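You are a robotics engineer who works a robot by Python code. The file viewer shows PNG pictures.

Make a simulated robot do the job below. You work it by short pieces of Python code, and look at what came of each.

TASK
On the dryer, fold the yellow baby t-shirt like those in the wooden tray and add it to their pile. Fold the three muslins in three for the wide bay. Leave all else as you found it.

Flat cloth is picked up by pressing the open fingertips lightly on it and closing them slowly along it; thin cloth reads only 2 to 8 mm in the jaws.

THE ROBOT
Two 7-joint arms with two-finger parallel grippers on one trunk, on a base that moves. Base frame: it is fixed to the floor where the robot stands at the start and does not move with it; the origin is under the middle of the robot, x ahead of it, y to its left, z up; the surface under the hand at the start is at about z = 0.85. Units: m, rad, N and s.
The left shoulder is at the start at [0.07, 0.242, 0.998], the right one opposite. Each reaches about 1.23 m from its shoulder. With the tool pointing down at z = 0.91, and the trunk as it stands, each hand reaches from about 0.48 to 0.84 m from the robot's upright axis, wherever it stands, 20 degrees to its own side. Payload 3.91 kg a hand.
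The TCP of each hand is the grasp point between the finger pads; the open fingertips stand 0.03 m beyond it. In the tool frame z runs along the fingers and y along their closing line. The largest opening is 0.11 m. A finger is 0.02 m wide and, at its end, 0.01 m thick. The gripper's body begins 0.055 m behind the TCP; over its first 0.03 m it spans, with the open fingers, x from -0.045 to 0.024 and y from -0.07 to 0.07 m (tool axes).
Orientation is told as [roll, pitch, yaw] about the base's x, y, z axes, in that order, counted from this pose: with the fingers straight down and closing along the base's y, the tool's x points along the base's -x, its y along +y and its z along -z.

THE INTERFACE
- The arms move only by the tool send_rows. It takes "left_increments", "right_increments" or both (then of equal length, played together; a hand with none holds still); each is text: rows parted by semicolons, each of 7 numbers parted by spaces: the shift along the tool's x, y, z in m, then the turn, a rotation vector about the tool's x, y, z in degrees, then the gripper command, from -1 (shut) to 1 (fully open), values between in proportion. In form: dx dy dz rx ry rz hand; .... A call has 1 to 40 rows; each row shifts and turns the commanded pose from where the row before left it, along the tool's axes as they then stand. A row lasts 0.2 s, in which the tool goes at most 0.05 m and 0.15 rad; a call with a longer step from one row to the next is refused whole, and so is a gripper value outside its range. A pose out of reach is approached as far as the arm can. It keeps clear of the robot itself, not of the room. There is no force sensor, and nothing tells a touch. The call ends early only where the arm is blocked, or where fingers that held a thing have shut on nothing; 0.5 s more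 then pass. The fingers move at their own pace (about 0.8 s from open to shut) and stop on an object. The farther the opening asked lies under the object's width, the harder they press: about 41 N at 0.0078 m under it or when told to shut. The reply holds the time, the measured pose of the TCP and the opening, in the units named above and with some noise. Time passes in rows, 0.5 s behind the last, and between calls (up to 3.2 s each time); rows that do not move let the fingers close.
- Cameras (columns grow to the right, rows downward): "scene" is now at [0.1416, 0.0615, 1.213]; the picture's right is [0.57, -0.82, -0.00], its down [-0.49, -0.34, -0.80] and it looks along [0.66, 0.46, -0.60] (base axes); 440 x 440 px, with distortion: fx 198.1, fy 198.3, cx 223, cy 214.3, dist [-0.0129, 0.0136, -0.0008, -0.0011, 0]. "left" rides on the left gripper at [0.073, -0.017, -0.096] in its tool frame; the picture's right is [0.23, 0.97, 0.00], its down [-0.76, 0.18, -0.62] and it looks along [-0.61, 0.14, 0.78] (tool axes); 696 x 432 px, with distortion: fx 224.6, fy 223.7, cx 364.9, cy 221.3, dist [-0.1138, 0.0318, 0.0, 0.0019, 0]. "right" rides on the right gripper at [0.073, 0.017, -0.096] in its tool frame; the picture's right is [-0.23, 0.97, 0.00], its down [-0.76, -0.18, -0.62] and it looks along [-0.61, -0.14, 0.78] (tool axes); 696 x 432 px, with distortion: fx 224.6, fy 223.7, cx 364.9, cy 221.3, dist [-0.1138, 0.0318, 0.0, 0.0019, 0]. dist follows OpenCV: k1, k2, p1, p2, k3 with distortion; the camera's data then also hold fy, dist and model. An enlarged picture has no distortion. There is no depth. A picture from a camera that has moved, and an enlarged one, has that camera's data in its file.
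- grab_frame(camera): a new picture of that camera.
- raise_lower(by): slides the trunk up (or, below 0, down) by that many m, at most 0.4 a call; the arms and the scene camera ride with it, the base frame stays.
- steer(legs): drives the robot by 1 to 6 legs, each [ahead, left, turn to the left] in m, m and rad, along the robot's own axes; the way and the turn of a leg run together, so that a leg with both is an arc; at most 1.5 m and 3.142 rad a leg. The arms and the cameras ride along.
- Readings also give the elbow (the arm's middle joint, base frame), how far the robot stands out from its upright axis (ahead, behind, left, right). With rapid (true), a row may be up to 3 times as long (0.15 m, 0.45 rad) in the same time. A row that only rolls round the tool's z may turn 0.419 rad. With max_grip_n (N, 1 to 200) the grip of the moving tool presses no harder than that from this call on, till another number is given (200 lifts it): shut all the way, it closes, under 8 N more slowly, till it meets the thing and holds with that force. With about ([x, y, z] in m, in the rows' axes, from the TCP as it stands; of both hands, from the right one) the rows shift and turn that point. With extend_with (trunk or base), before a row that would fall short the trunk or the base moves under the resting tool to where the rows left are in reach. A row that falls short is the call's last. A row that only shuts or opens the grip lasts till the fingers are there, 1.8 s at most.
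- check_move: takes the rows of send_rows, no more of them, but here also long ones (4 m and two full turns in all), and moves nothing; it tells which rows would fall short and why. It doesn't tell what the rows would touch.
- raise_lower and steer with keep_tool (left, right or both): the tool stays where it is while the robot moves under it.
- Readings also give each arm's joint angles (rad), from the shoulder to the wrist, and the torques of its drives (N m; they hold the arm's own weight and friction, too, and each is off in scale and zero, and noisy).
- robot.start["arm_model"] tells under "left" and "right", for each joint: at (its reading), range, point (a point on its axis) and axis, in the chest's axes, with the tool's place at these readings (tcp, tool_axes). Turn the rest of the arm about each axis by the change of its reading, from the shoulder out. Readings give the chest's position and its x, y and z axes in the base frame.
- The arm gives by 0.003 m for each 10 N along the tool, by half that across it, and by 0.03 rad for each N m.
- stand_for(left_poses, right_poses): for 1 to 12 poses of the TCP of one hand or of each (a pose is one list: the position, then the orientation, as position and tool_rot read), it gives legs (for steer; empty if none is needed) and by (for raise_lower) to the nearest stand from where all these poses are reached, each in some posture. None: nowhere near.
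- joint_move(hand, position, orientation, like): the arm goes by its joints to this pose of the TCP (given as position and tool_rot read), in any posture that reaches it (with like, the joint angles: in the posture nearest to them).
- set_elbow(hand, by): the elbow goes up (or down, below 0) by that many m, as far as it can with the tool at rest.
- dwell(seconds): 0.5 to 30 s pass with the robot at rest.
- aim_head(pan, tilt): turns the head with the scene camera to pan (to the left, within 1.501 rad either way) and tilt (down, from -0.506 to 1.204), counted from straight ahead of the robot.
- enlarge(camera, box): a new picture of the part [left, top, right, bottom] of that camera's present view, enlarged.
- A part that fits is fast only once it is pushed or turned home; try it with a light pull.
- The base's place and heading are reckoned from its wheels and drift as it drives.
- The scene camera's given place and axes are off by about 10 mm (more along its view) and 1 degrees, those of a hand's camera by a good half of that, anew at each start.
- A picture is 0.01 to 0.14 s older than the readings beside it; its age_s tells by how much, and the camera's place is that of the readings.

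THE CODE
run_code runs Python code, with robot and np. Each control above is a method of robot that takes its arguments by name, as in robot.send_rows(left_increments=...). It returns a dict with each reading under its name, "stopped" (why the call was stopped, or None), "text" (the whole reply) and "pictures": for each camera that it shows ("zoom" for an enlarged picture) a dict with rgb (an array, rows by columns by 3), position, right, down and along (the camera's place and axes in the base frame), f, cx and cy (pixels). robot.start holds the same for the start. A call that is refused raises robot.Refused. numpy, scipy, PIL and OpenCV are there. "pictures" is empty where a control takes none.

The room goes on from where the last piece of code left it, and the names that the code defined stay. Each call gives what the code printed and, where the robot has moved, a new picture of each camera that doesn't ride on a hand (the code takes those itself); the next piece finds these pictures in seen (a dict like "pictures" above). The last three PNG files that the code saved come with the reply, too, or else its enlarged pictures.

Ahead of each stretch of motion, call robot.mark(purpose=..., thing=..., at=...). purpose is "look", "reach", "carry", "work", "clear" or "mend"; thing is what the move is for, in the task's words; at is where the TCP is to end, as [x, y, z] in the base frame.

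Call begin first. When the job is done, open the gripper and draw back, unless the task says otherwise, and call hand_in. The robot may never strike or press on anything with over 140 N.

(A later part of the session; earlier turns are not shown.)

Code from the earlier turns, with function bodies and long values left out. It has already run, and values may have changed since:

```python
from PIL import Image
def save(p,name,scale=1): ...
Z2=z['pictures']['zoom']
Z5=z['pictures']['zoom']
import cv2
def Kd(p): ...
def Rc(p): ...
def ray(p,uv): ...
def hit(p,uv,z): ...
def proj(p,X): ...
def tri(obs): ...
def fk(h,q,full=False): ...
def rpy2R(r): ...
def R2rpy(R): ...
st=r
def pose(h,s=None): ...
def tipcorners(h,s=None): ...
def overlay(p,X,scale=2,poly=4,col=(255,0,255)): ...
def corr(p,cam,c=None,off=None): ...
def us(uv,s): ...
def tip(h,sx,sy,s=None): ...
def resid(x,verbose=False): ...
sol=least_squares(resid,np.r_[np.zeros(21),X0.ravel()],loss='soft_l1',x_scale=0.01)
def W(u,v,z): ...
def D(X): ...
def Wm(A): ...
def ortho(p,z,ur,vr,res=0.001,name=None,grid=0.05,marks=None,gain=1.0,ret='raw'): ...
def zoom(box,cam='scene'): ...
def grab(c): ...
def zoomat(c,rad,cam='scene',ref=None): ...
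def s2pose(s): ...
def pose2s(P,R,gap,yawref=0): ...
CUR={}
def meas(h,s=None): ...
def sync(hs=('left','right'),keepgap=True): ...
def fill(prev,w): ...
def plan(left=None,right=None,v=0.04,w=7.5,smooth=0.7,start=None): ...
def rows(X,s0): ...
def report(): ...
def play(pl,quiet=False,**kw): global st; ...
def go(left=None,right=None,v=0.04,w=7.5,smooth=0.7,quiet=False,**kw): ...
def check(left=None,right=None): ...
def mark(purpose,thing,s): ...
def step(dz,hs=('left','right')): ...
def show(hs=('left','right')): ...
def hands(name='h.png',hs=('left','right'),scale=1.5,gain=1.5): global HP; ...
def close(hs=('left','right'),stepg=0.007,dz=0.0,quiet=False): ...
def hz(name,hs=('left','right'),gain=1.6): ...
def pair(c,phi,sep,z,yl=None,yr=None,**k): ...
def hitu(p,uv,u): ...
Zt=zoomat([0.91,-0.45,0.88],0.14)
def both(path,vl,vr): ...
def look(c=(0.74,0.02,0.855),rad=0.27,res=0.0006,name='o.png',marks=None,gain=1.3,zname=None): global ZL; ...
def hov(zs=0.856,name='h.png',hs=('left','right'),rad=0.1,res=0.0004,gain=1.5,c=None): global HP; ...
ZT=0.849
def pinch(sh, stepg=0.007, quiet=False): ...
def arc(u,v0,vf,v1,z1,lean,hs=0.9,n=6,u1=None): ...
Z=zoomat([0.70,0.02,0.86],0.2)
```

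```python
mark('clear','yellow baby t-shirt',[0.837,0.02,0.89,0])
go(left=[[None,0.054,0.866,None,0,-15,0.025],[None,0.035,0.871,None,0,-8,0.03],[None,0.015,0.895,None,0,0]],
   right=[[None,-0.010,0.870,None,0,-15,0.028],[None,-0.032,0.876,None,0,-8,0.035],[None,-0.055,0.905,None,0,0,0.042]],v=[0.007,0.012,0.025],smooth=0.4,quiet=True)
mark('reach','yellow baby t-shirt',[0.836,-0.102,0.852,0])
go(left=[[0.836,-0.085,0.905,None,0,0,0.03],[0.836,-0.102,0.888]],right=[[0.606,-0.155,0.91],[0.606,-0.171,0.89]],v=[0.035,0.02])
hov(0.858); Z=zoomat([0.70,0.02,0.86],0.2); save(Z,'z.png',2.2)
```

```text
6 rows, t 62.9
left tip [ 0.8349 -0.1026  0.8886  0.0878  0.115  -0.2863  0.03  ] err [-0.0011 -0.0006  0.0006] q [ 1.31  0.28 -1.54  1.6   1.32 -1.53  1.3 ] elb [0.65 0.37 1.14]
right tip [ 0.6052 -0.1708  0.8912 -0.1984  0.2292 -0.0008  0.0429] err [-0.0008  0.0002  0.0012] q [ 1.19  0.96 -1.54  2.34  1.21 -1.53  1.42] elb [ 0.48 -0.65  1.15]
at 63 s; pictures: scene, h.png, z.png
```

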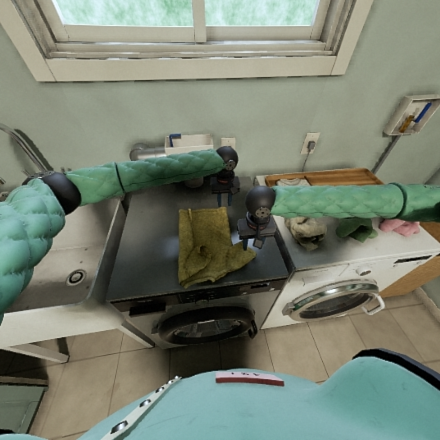

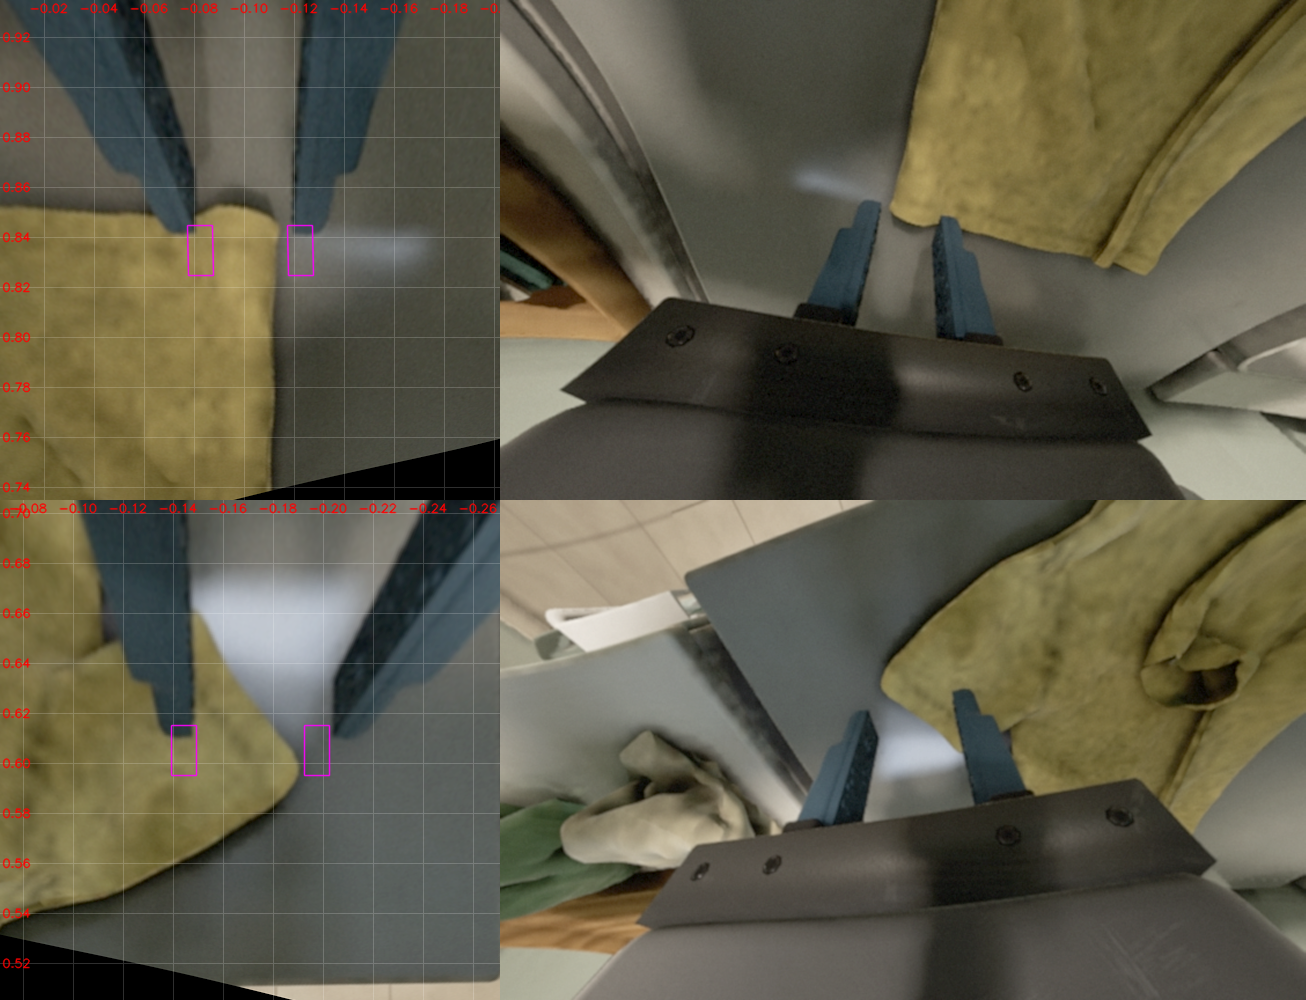

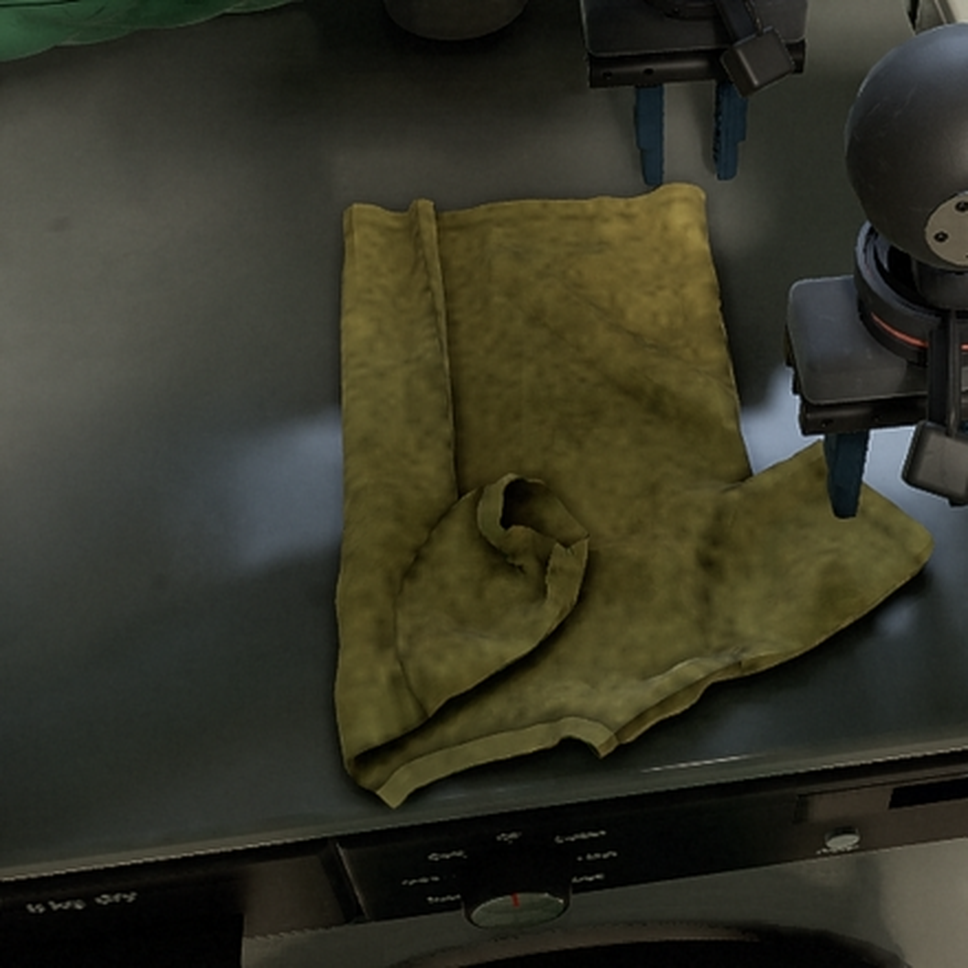

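```python
go(left=[[0.836,-0.101,0.858],[None,None,ZT]],right=[[0.605,-0.173,0.858,None,None,None,0.038],[None,None,ZT]],v=[0.02,0.008],smooth=0.4,quiet=True)
pinch({'left':(0,0.012),'right':(0,0.017)})
assert min(st['left_finger_gap'],st['right_finger_gap'])>0.002
mark('work','yellow baby t-shirt',[0.836,-0.037,0.864,0,0,25])
go(left=arc(0.836,-0.089,-0.062,-0.037,0.863,25,0.85),right=arc(0.605,-0.156,-0.06,0.035,0.872,25,0.8),v=0.02,smooth=0.5)
hov(0.862); Z=zoomat([0.70,0.02,0.86],0.2); save(Z,'z.png',2.2)
```

```text
8 rows, t 65.8
left tip [ 0.8351 -0.09    0.8524 -0.0841  0.1142 -0.2866  0.0024] err [-0.0009 -0.001   0.0034] q [ 1.28  0.3  -1.56  1.58  1.28 -1.5   1.28] elb [0.65 0.38 1.12]
right tip [ 0.6045 -0.1564  0.8516 -0.1984 -0.1146  0.0004  0.003 ] err [-0.0005 -0.0004  0.0026] q [ 1.14  0.92 -1.57  2.31  1.14 -1.5   1.43] elb [ 0.49 -0.64  1.13]
16 rows, t 70.1
left tip [ 0.8349 -0.0371  0.8631 -0.0265  0.0115 24.9237  0.0024] err [-0.0011 -0.0001  0.0001] q [ 1.14  0.53 -1.4   1.72  1.38 -1.18  1.1 ] elb [0.58 0.49 1.08]
right tip [ 0.6041  0.0348  0.8732  0.0626 -0.1457 25.0954  0.0027] err [-0.0009 -0.0002  0.0012] q [ 1.47  0.28 -1.88  2.05  1.42 -1.74  1.83] elb [ 0.68 -0.35  1.21]
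at 70 s; pictures: scene, h.png, z.png
```

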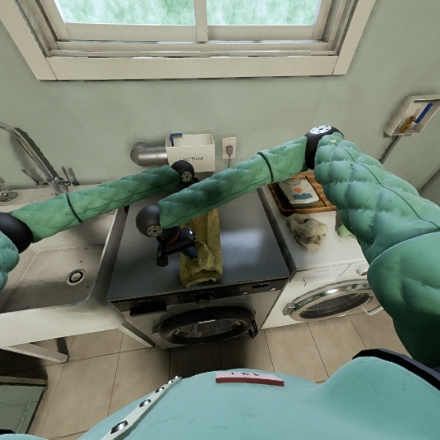

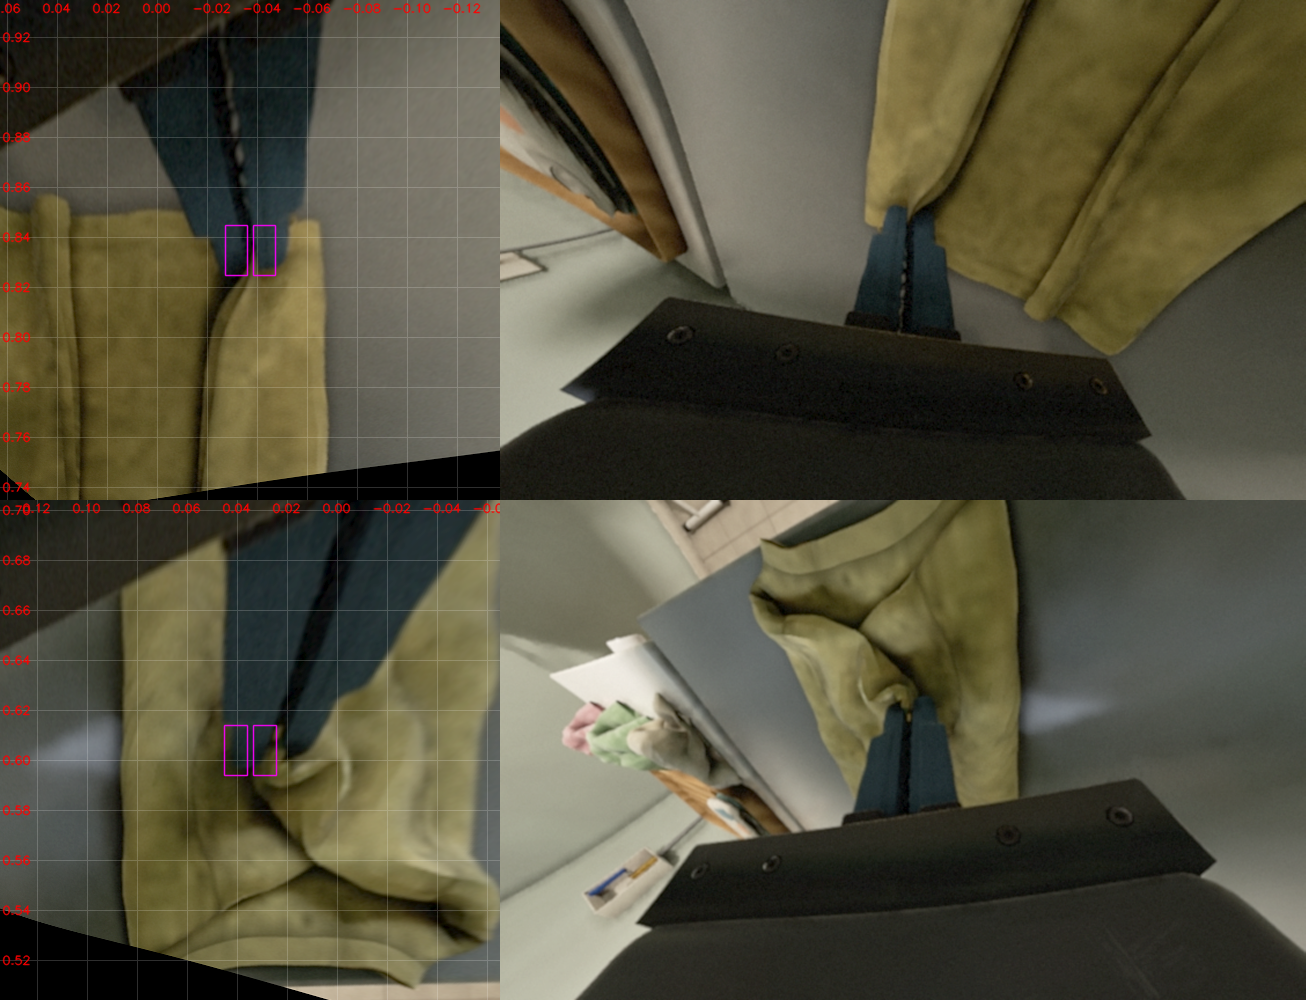

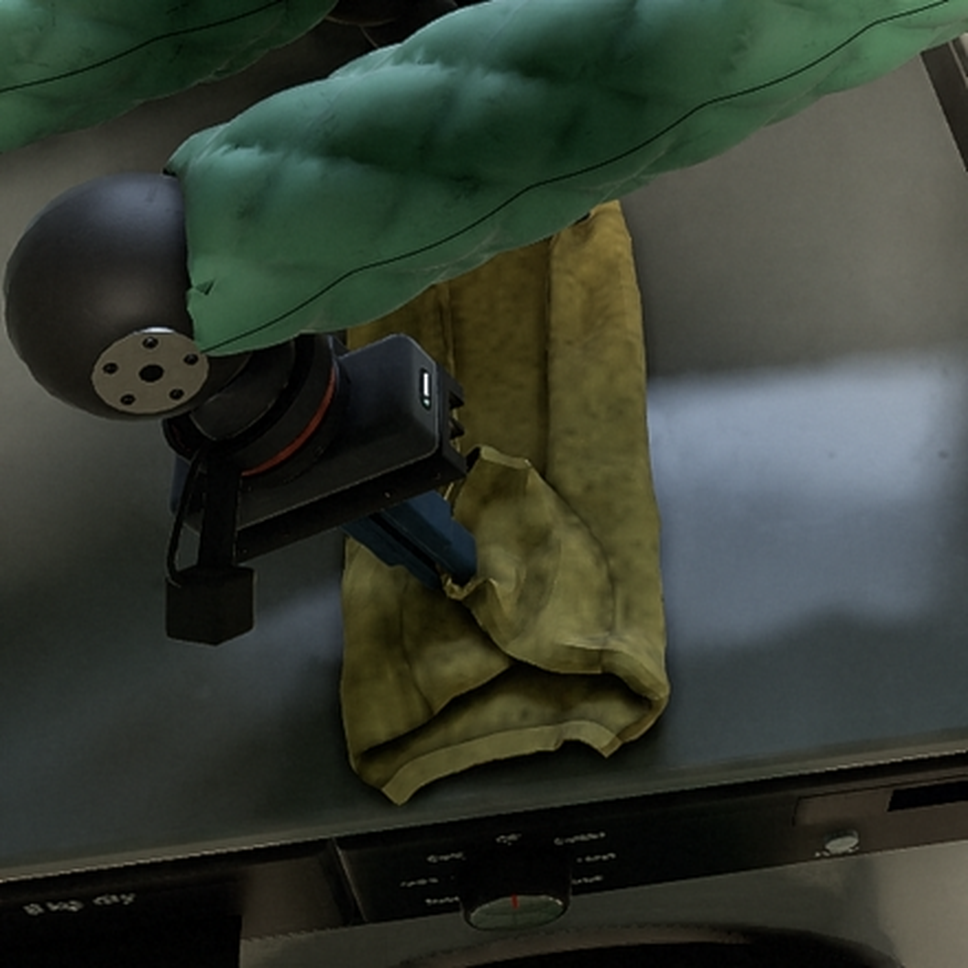

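```python
mark('clear','yellow baby t-shirt',[0.836,0.02,0.895,0])
go(left=[[None,-0.031,0.863],[None,-0.019,0.866,None,0,15,0.025],[None,0.0,0.871,None,0,8,0.03],[None,0.03,0.90,None,0,0]],
   right=[[None,0.043,0.869],[None,0.057,0.873,None,0,15,0.028],[None,0.075,0.88,None,0,8,0.035],[None,0.075,0.92,None,0,0,0.042]],v=[0.007,0.007,0.012,0.025],smooth=0.4,quiet=True)
mark('reach','yellow baby t-shirt',[0.62,0.16,0.93,-80,0,10])
go(left=[[0.79,0.14,0.94,-25,0,3,0.04],[0.62,0.16,0.93,-80,0,10]],right=[[0.60,-0.08,0.94,35,0,-5,0.04],[0.59,-0.13,0.93,80,0,-10]],v=0.04)
look(c=(0.70,0.02,0.86),rad=0.22,res=0.0005,zname='z.png')
```

```text
14 rows, t 76.2
left tip [  0.6189   0.1589   0.9304 -79.874   -0.0678  10.0584   0.0392] err [-0.0011 -0.0011  0.0004] q [ 1.29  0.96 -1.55  2.32  1.34 -1.35 -0.06] elb [0.46 0.67 1.18]
right tip [  0.5891  -0.1299   0.9317  79.9505   0.1132 -10.0885   0.0397] err [-0.0009  0.0001  0.0017] q [ 1.51  0.96 -1.82  2.4   1.33 -1.22  0.09] elb [ 0.5  -0.65  1.25]
at 76 s; pictures: scene, o.png, z.png
```

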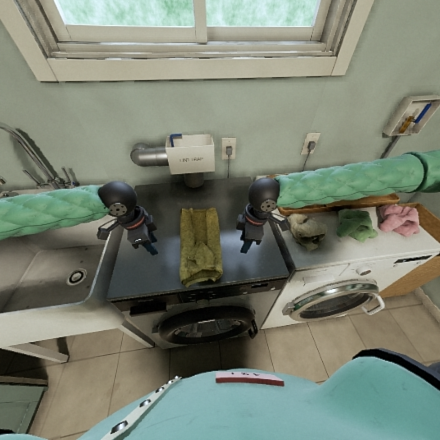

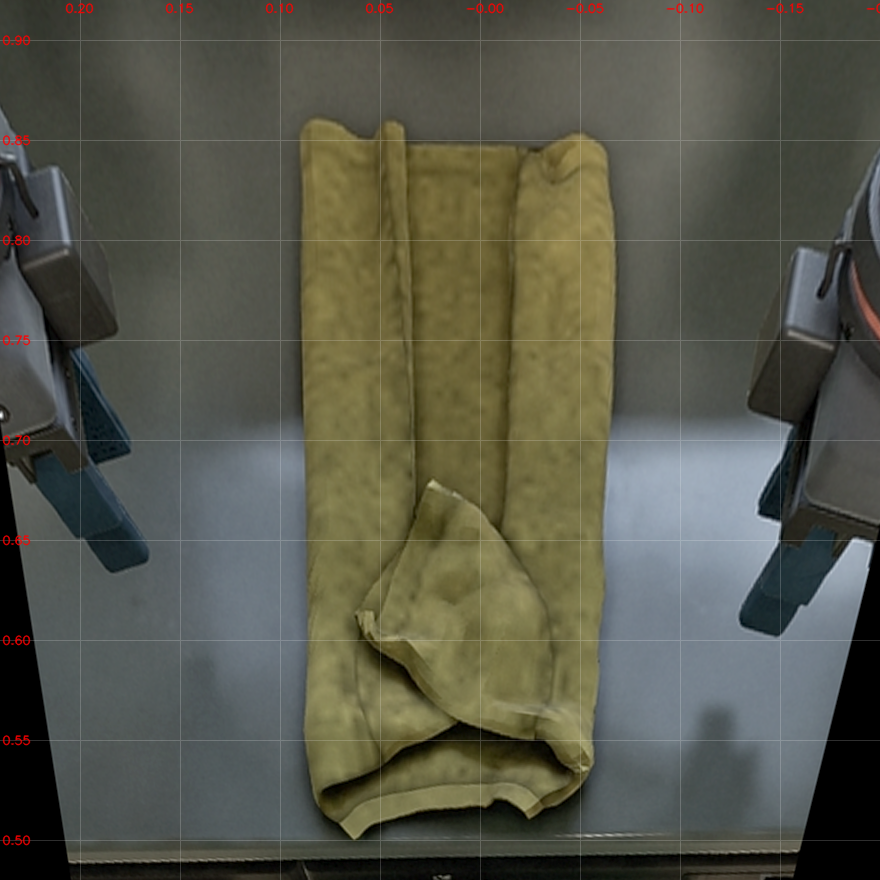

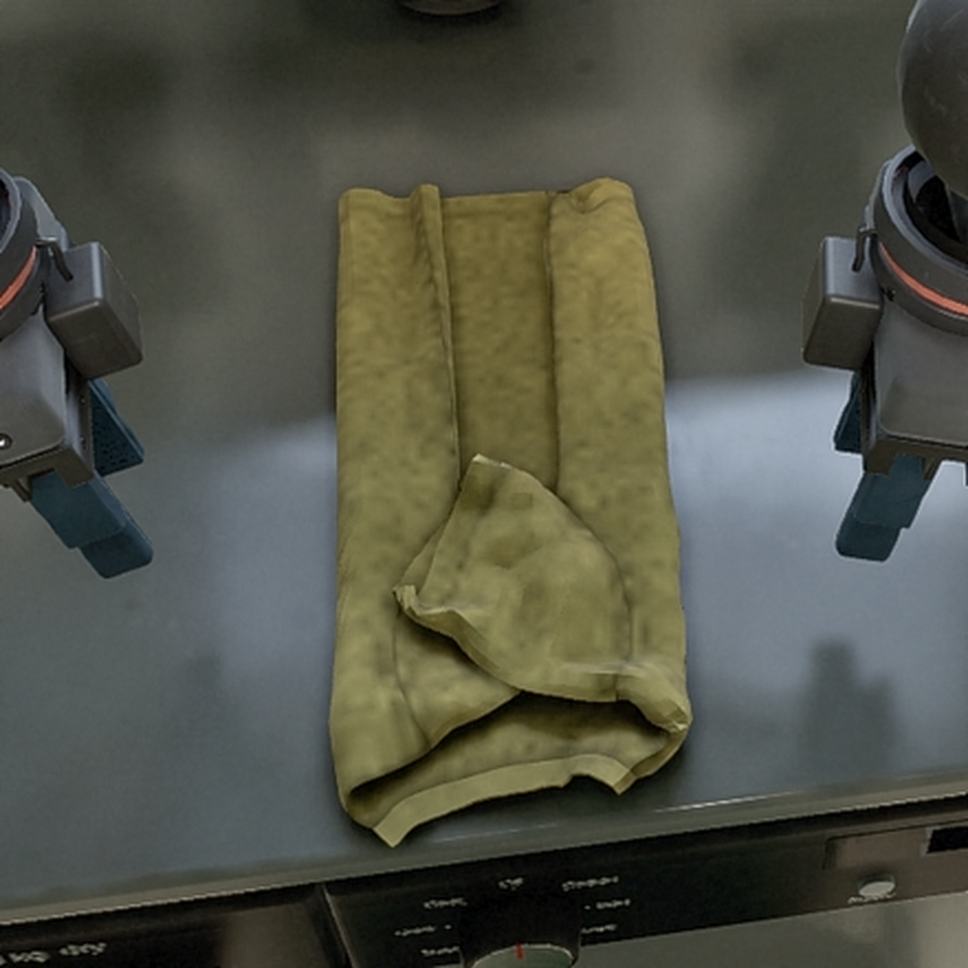

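```python
check(left=[[0.54,0.072,0.89,-90,0,10,0.036],[None,None,0.85],[0.69,0.072,0.98,None,8],[0.825,0.072,0.875,None,15]],right=[[0.543,-0.042,0.89,90,0,-10,0.038],[None,None,0.85],[0.69,-0.045,0.98,None,8],[0.825,-0.048,0.875,None,15]])
mark('reach','yellow baby t-shirt',[0.539,0.072,0.852,-90,0,10])
go(left=[[0.545,0.085,0.915,-90,0,10,0.036],[0.539,0.072,0.893]],right=[[0.547,-0.055,0.915,90,0,-10,0.038],[0.542,-0.042,0.893]],v=[0.035,0.02])
hov(0.862)
```

```text
every row is in reach
7 rows, t 78.0
left tip [  0.538    0.071    0.8929 -89.8764   0.0917  10.0843   0.0362] err [-0.001  -0.001  -0.0001] q [ 1.22  0.79 -1.63  2.42  1.16 -1.38  0.05] elb [0.52 0.61 1.14]
right tip [ 0.5409 -0.0421  0.8945 89.7985 -0.2047 -9.7969  0.0397] err [-0.0011 -0.0001  0.0015] q [ 1.44  0.74 -1.86  2.42  1.18 -1.23  0.19] elb [ 0.58 -0.57  1.21]
at 78 s; pictures: scene, h.png
```

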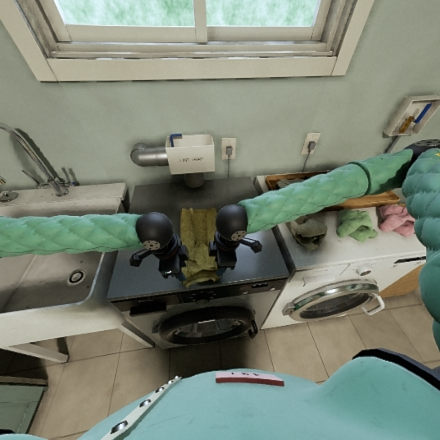

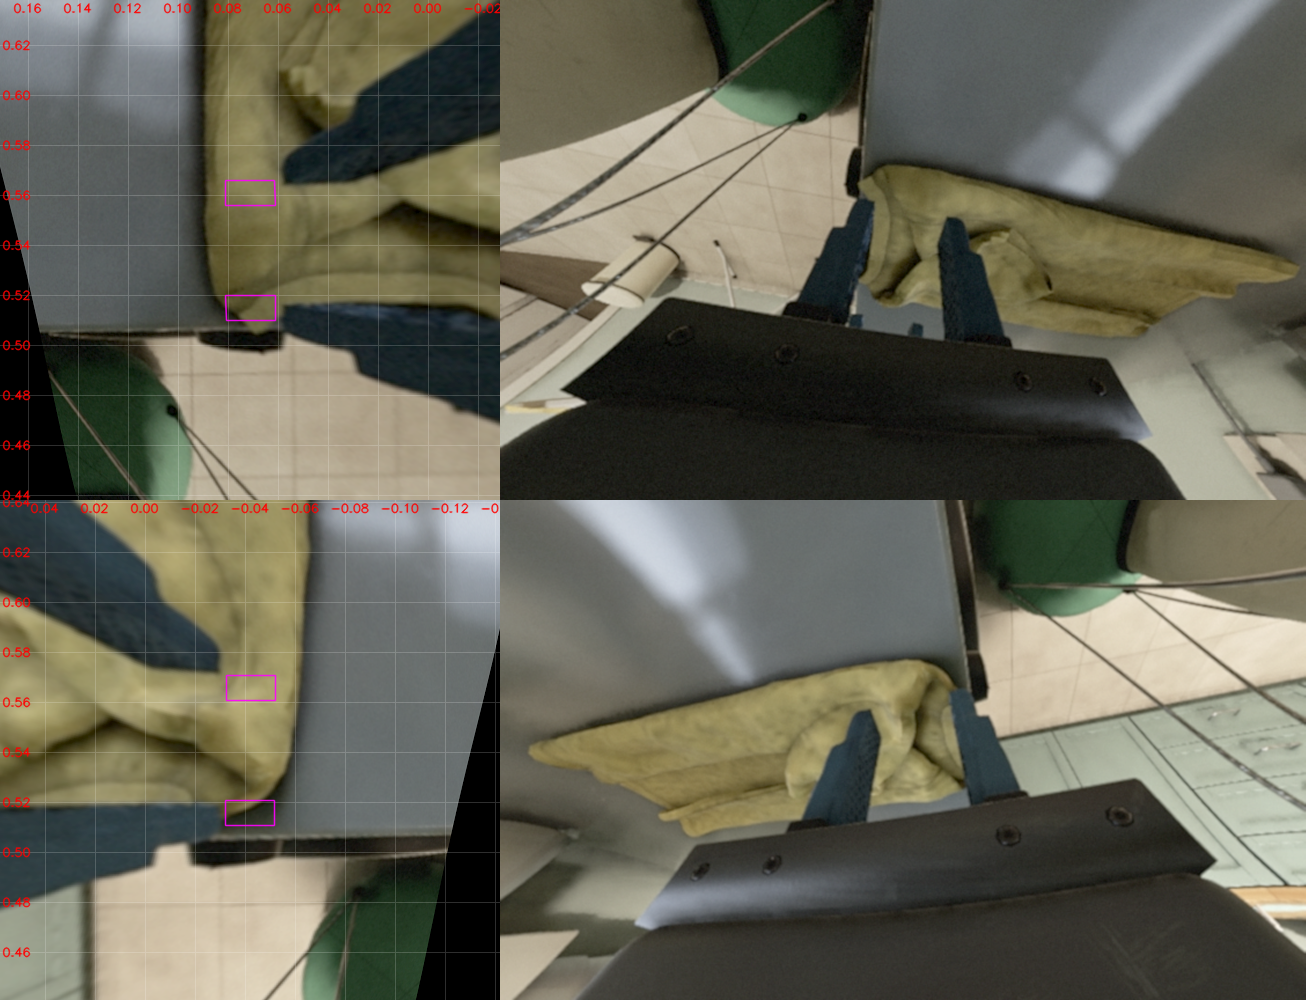

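```python
go(left=[[0.540,0.072,0.86],[None,None,0.851]],right=[[0.544,-0.042,0.86],[None,None,0.851]],v=[0.02,0.008],smooth=0.4)
pinch({'left':(0.013,0),'right':(0.014,0)}); hz('h1.png')
```

```text
4 rows, t 79.4
left tip [  0.5387   0.071    0.855  -90.0699  -0.271   10.199    0.0362] err [-0.0013 -0.001   0.004 ] q [ 1.18  0.78 -1.68  2.38  1.08 -1.34  0.04] elb [0.51 0.61 1.12]
right tip [ 0.5426 -0.0423  0.8543 89.903  -0.3004 -9.9117  0.0378] err [-0.0014 -0.0003  0.0033] q [ 1.38  0.73 -1.89  2.38  1.1  -1.21  0.18] elb [ 0.58 -0.57  1.19]
8 rows, t 81.2
left tip [  0.5514   0.0704   0.8551 -90.2301   0.2669   9.9685   0.0057] err [-0.0016 -0.0016  0.0041] q [ 1.19  0.78 -1.67  2.35  1.11 -1.34  0.01] elb [0.52 0.61 1.12]
right tip [  0.5562  -0.042    0.8545  89.9178  -0.1278 -10.0266   0.0059] err [-0.0018  0.      0.0035] q [ 1.39  0.73 -1.88  2.35  1.13 -1.2   0.14] elb [ 0.58 -0.57  1.19]
at 81 s; pictures: scene, h1.png
```

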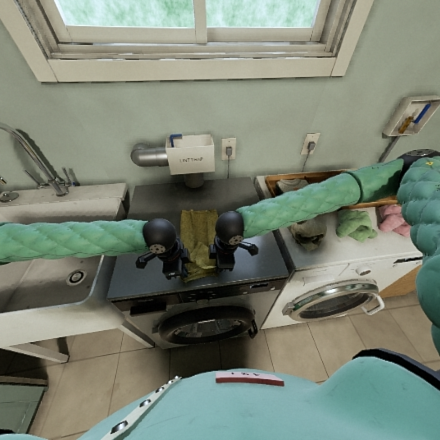

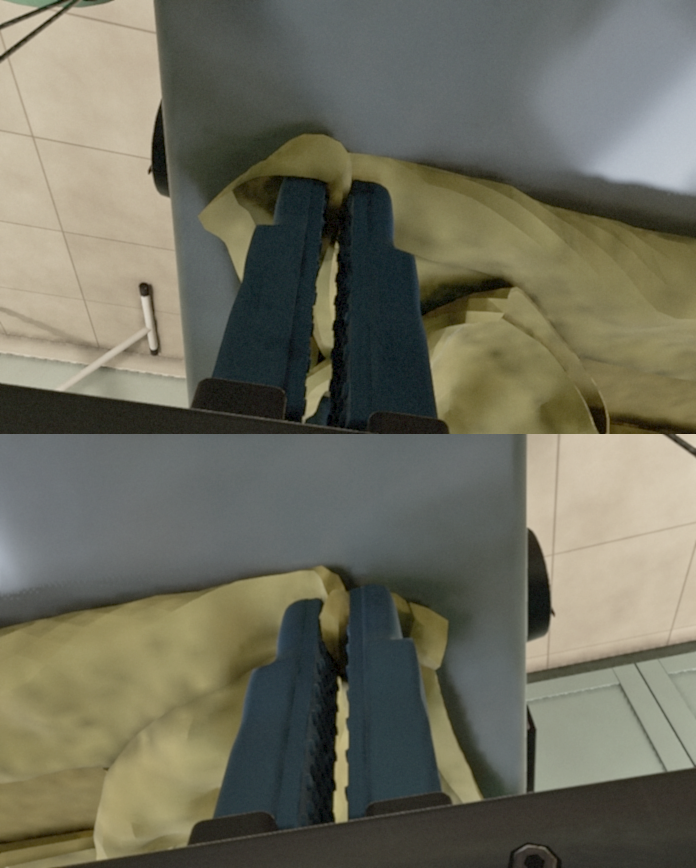

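```python
def arcu(v,u0,uf,u1,z1,lean,hs=0.9,n=8,v1=None,z0=0.852):
    out=[]; r=abs(u0-uf); v1=v if v1 is None else v1
    for k in range(1,n+1):
        a=np.pi*k/n; f=(1-np.cos(a))/2
        out.append([u0+(u1-u0)*f,v+(v1-v)*f,z0+(z1-z0)*k/n+hs*r*np.sin(a),None,lean*k/n])
    return out
mark('work','yellow baby t-shirt',[0.825,0.069,0.878,-90,15,10])
go(left=arcu(0.072,0.553,0.69,0.822,0.878,15,0.8,v1=0.069),right=arcu(-0.042,0.558,0.69,0.819,0.878,15,0.8,v1=-0.047),v=0.022,smooth=0.5)
hov(0.868); Z=zoomat([0.77,0.01,0.87],0.13); save(Z,'z.png',2.2)
```

```text
19 rows, t 86.1
left tip [  0.8217   0.0689   0.878  -89.701   14.8034  10.2188   0.0024] err [-0.0003 -0.0001 -0.    ] q [ 1.3   0.59 -1.53  1.66  1.64 -1.45 -0.54] elb [0.59 0.52 1.15]
right tip [  0.8179  -0.0473   0.8792  89.899   14.6155 -10.0479   0.0057] err [-0.0011 -0.0003  0.0012] q [ 1.45  0.61 -1.74  1.69  1.74 -1.3  -0.51] elb [ 0.62 -0.51  1.22]
at 86 s; pictures: scene, h.png, z.png
```

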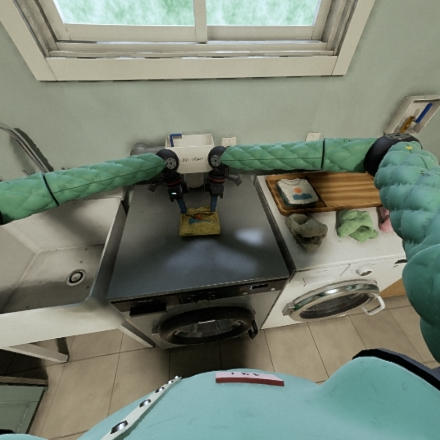

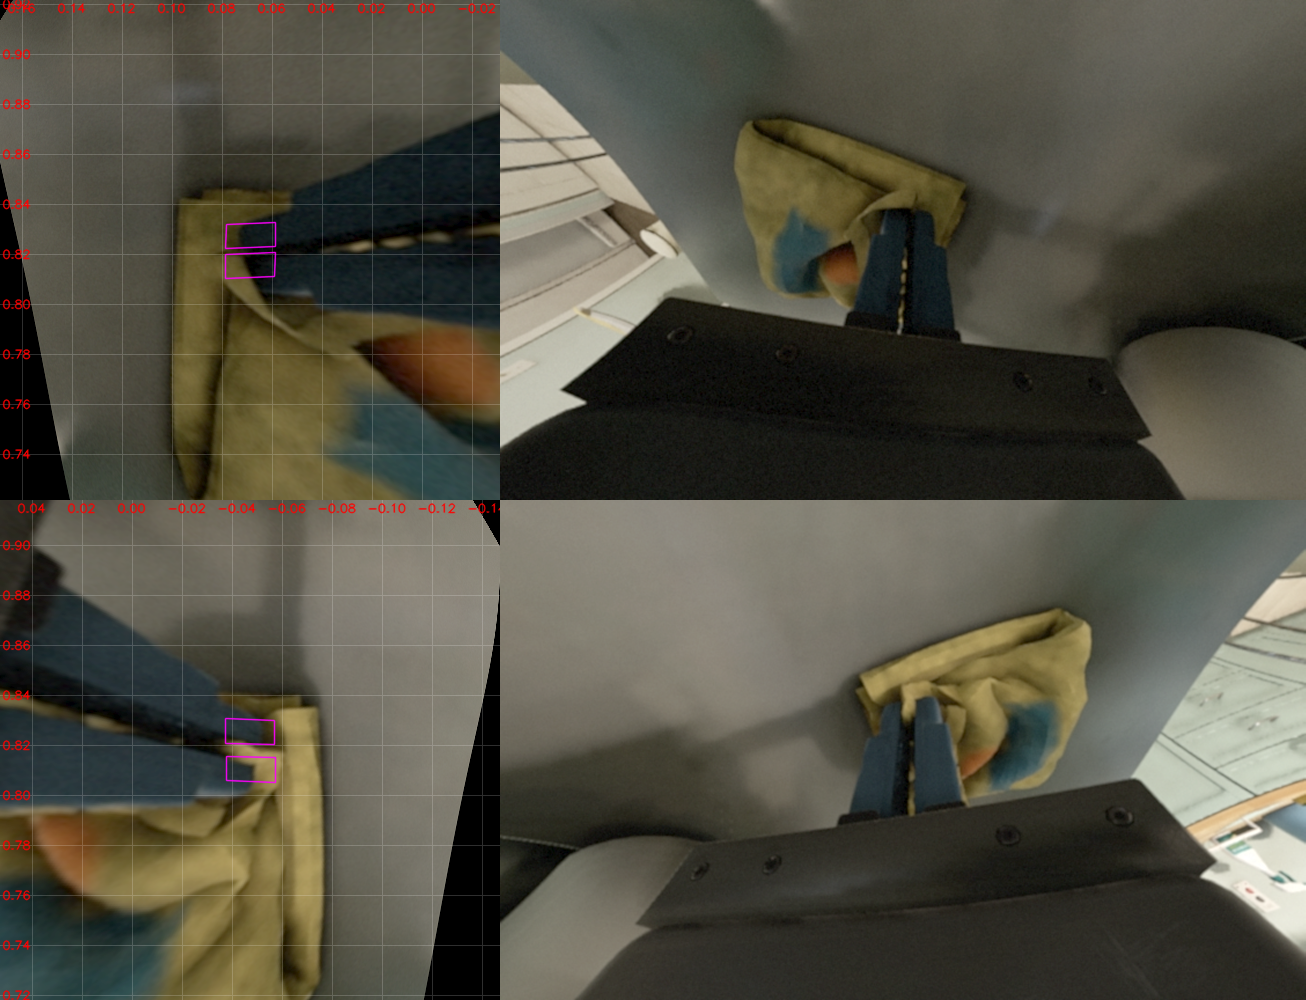

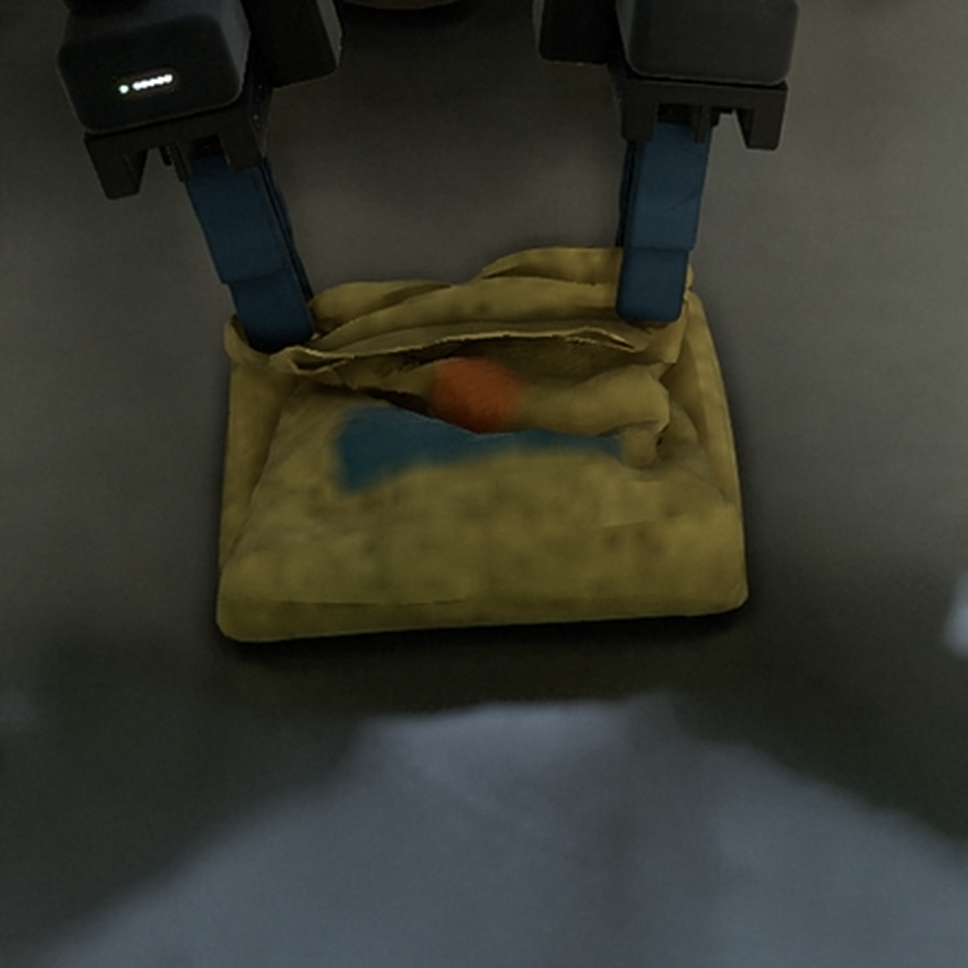

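```python
def G(im,g=1.6): return (255*(np.clip(im,0,255)/255.)**(1/g)).astype(np.uint8)
a=zoom([180,80,440,280],'left'); b=zoom([290,70,550,270],'right')
Image.fromarray(G(np.vstack([a['rgb'],b['rgb']]))).resize((1044,1296),Image.LANCZOS).save('h.png')
ortho(Z,0.868,(0.64,0.9),(-0.12,0.14),0.0003,'o.png',grid=0.02,gain=1.6);
```

```text
at 86 s; pictures: h.png, o.png
```

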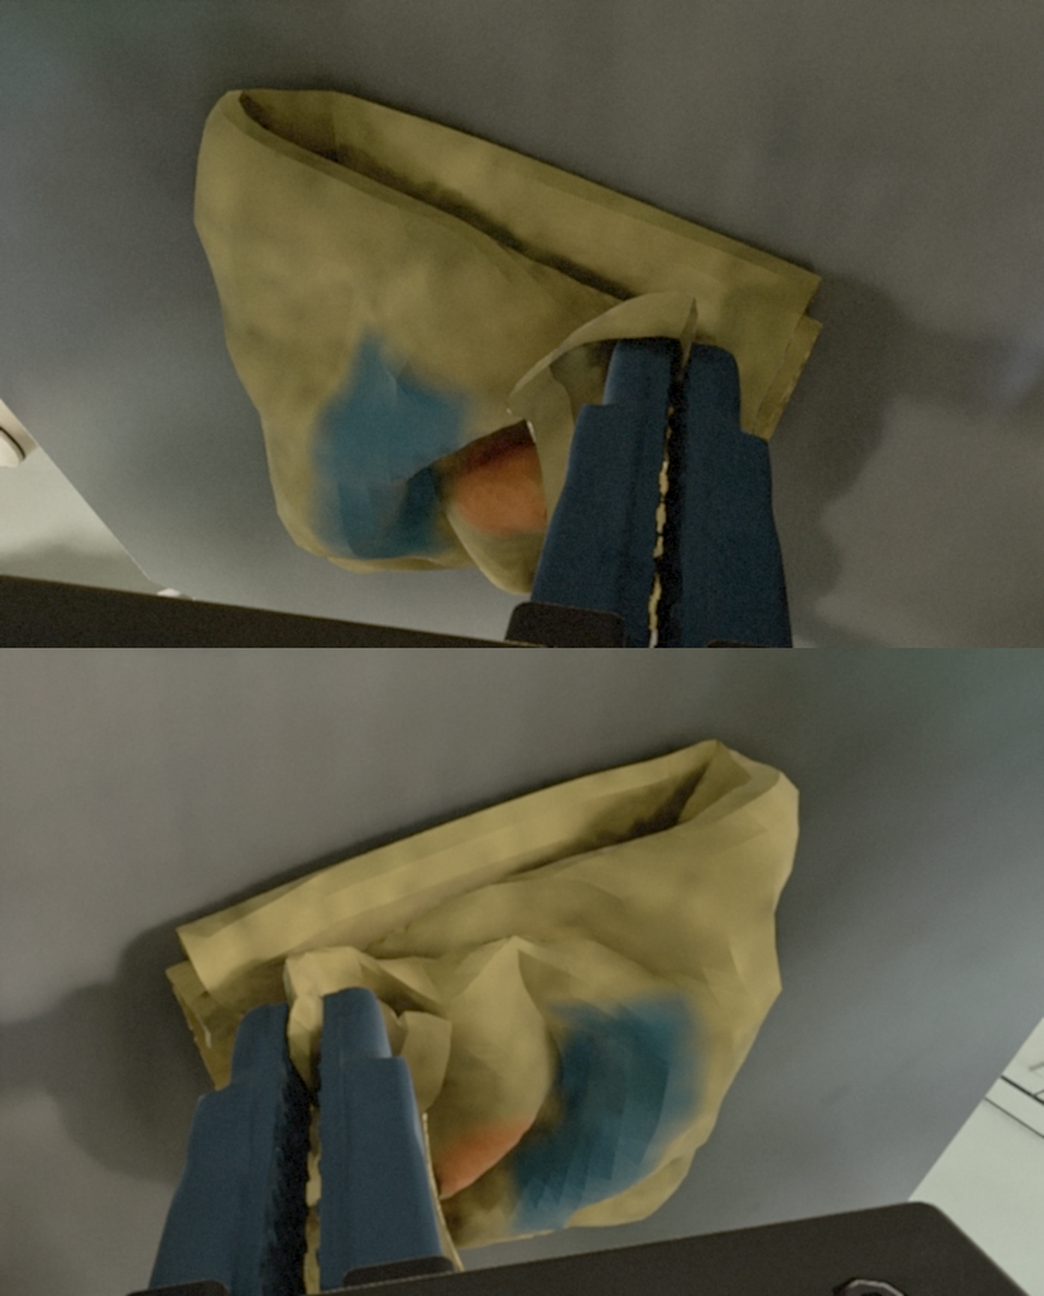

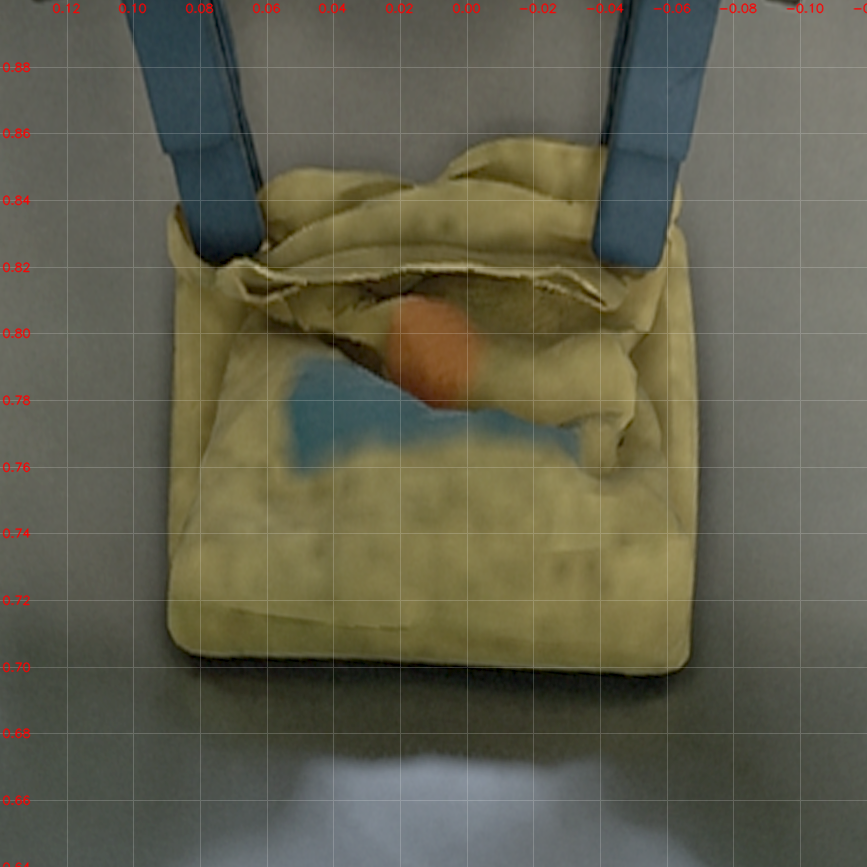

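```python
def T(*obs):
    X,e=tri(list(obs)); return D(X).round(4),e.round(4)
print('blue LB',T((Z,us((345,492),2.2)),(a,us((372,332),1.5))))
print('sun',T((Z,us((478,392),2.2)),(a,us((500,487),1.5))))
print('peak R',T((Z,us((666,420),2.2)),(b,us((517,936-648),1.5))))
print('collar tip L',T((Z,us((300,372),2.2)),(a,us((510,405),1.5))))
print('blue RB',T((Z,us((620,456),2.2)),(b,us((695,1000-648),1.5))))
print('fold L',T((Z,us((225,625),2.2)),(a,us((228,93),1.5))))
print('fold R',T((Z,us((745,600),2.2)),(b,us((740,752-648),1.5))))
# sample pile heights
Z5c=corr(Z5,'scene',off=sol.x[18:21]); Z2c=corr(Z2,'scene',off=sol.x[18:21])
print('sample sun',T((Zt,us((473,470),2.2)),(Z5c,us((422,307),2)),(Z2c,(256,127))))
print('sample FL',T((Zt,us((372,625),2.2)),(Z5c,us((355,420),2))))
print('sample FR',T((Zt,us((728,590),2.2)),(Z5c,us((670,348),2))))
print('sample collarR',T((Zt,us((473,321),2.2)),(Z5c,us((407,231),2))))
print('sample BR',T((Zt,us((578,341),2.2)),(Z5c,us((497,221),2))))
print('sample BL',T((Zt,us((228,368),2.2)),(Z5c,us((183,283),2))))
print('teal FL',T((Zt,us((340,655),2.2)),(Z5c,us((338,468),2))))
print('rim divider',T((Zt,us((846,665),2.2)),(Z5c,us((758,378),2))))
```

```text
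blue LB (array([0.7498, 0.0506, 0.8775]), array([0.0001, 0.0001]))
sun (array([0.7827, 0.0099, 0.8791]), array([0.0018, 0.0018]))
peak R (array([ 0.7696, -0.0497,  0.8741]), array([0.0011, 0.0011]))
collar tip L (array([0.791 , 0.0611, 0.8907]), array([0.0022, 0.0022]))
blue RB (array([ 0.7388, -0.0333,  0.8942]), array([0.0011, 0.0011]))
fold L (array([0.7141, 0.088 , 0.8635]), array([0.0002, 0.0002]))
fold R (array([ 0.709 , -0.0657,  0.859 ]), array([0.0007, 0.0007]))
sample sun (array([ 0.8892, -0.4508,  0.8892]), array([0.0005, 0.001 , 0.0015]))
sample FL (array([ 0.8157, -0.384 ,  0.8849]), array([0.0003, 0.0003]))
sample FR (array([ 0.8242, -0.5249,  0.8792]), array([0.0003, 0.0003]))
sample collarR (array([ 0.9898, -0.494 ,  0.882 ]), array([0.001, 0.001]))
sample BR (array([ 0.9626, -0.5247,  0.8893]), array([0.0004, 0.0004]))
sample BL (array([ 0.9601, -0.378 ,  0.8905]), array([0.0011, 0.0011]))
teal FL (array([ 0.8213, -0.3788,  0.8651]), array([0.0006, 0.0006]))
rim divider (array([ 0.7807, -0.542 ,  0.8805]), array([0.0051, 0.0051]))
at 86 s; pictures: none, as the robot has not moved
```

```python
mark('mend','yellow baby t-shirt',[0.803,0.069,0.878,-90,15,10])
path=[(0.818,0.915,10),(0.78,0.965,5),(0.715,0.995,0),(0.655,0.985,-5),(0.635,0.965,-8)]
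go(left=[[p[0],0.073,p[1],None,p[2]] for p in path],right=[[p[0],-0.047,p[1],None,p[2]] for p in path],v=0.022,smooth=0.5)
hands(); Z=zoomat([0.72,0.01,0.89],0.14); Image.fromarray(G(Z['rgb'])).resize((900,900),Image.LANCZOS).save('z.png')
```

```text
14 rows, t 89.9
left tip [  0.6341   0.0729   0.9656 -89.7826  -8.0332  10.0869   0.0024] err [-0.0009 -0.0001  0.0006] q [ 1.36  0.78 -1.56  2.34  1.22 -1.39 -0.02] elb [0.54 0.61 1.19]
right tip [ 0.6335 -0.0467  0.9666 90.2002 -7.9629 -9.9727  0.0038] err [-0.0015  0.0003  0.0016] q [ 1.57  0.76 -1.79  2.35  1.25 -1.25  0.08] elb [ 0.58 -0.58  1.27]
at 90 s; pictures: scene, h.png, z.png
```

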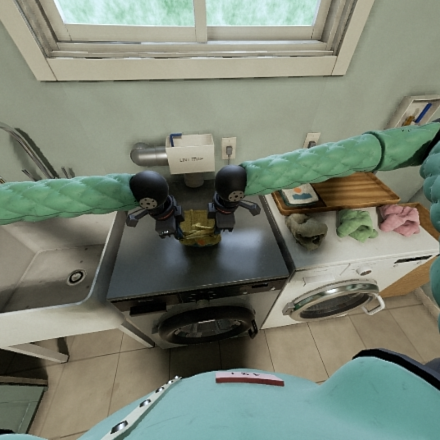

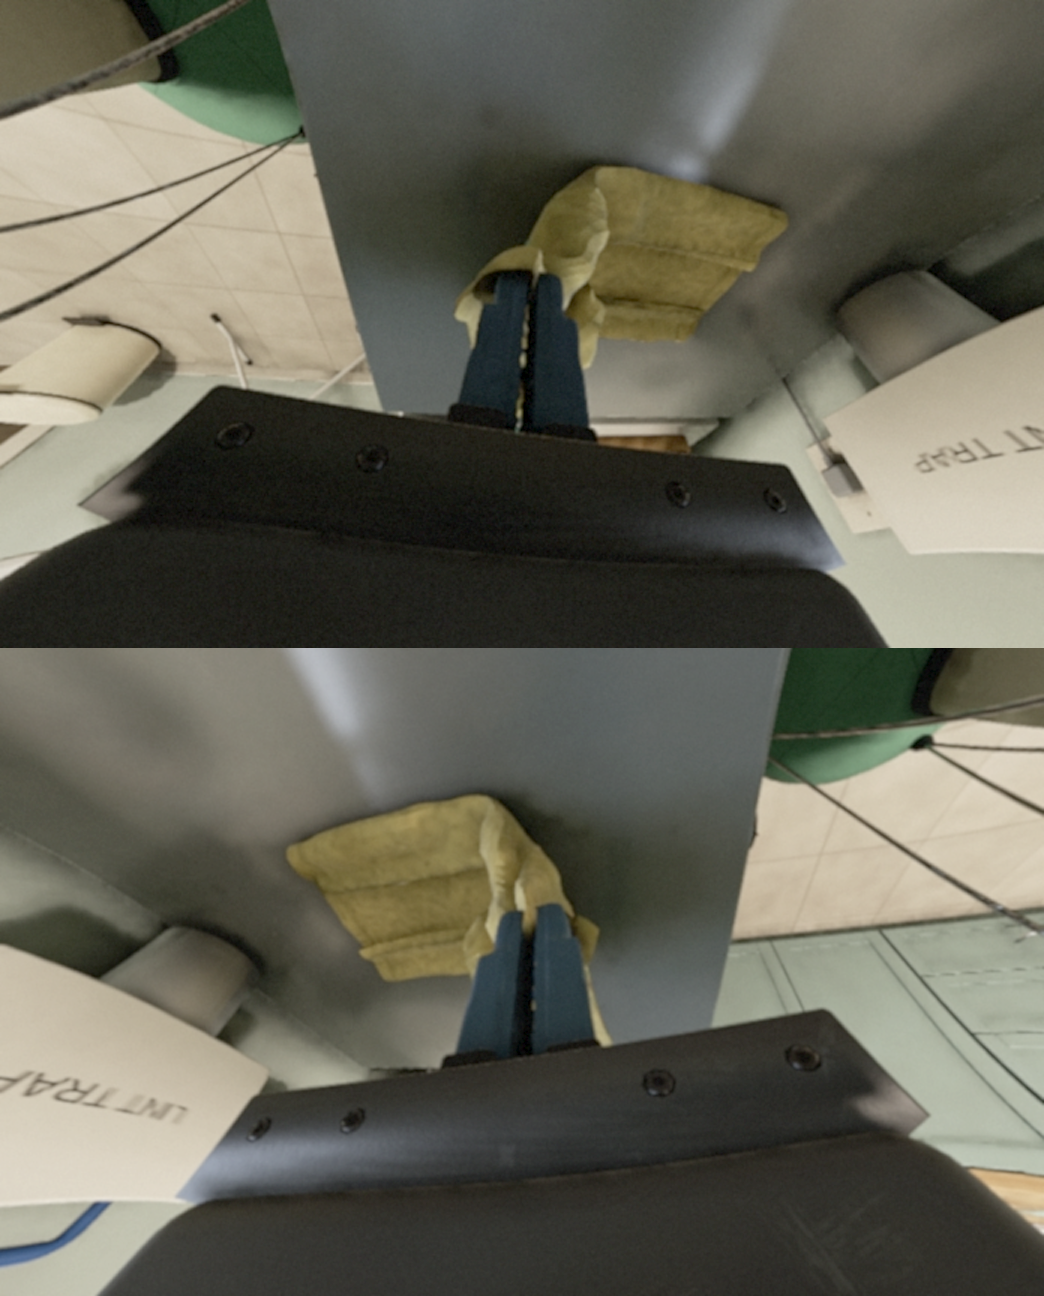

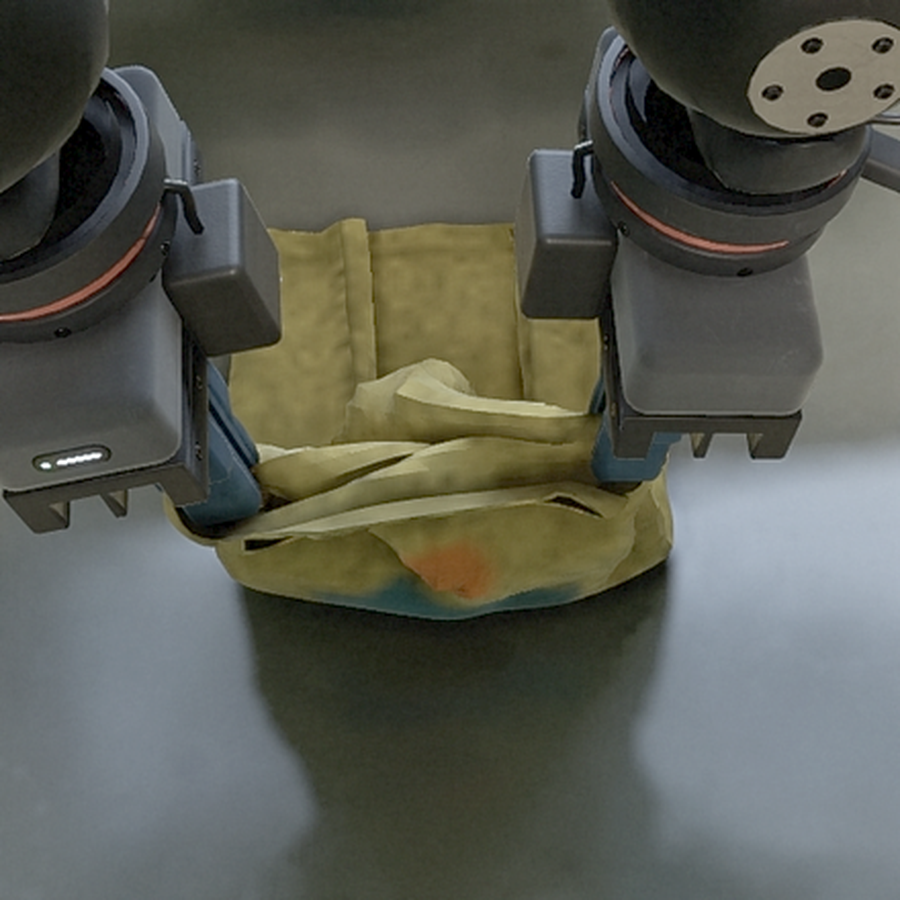

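```python
def H(p,uv,z,s=1): return D(hit(p,us(uv,s),z)).round(4)
print('L kink',H(HP['left'],(598,168),0.862,1.5),'hem',H(HP['left'],(788,215),0.86,1.5))
print('R kink',H(HP['right'],(487,797-648),0.862,1.5),'hem',H(HP['right'],(288,852-648),0.86,1.5))
print(H(Z,(440,226),0.857,900/440))
```

```text
L kink [[0.681  0.0891 0.862 ]] hem [[0.8405 0.0895 0.86  ]]
R kink [[ 0.6695 -0.0666  0.862 ]] hem [[ 0.8351 -0.0643  0.86  ]]
[[0.8443 0.0077 0.857 ]]
at 90 s; pictures: none, as the robot has not moved
```

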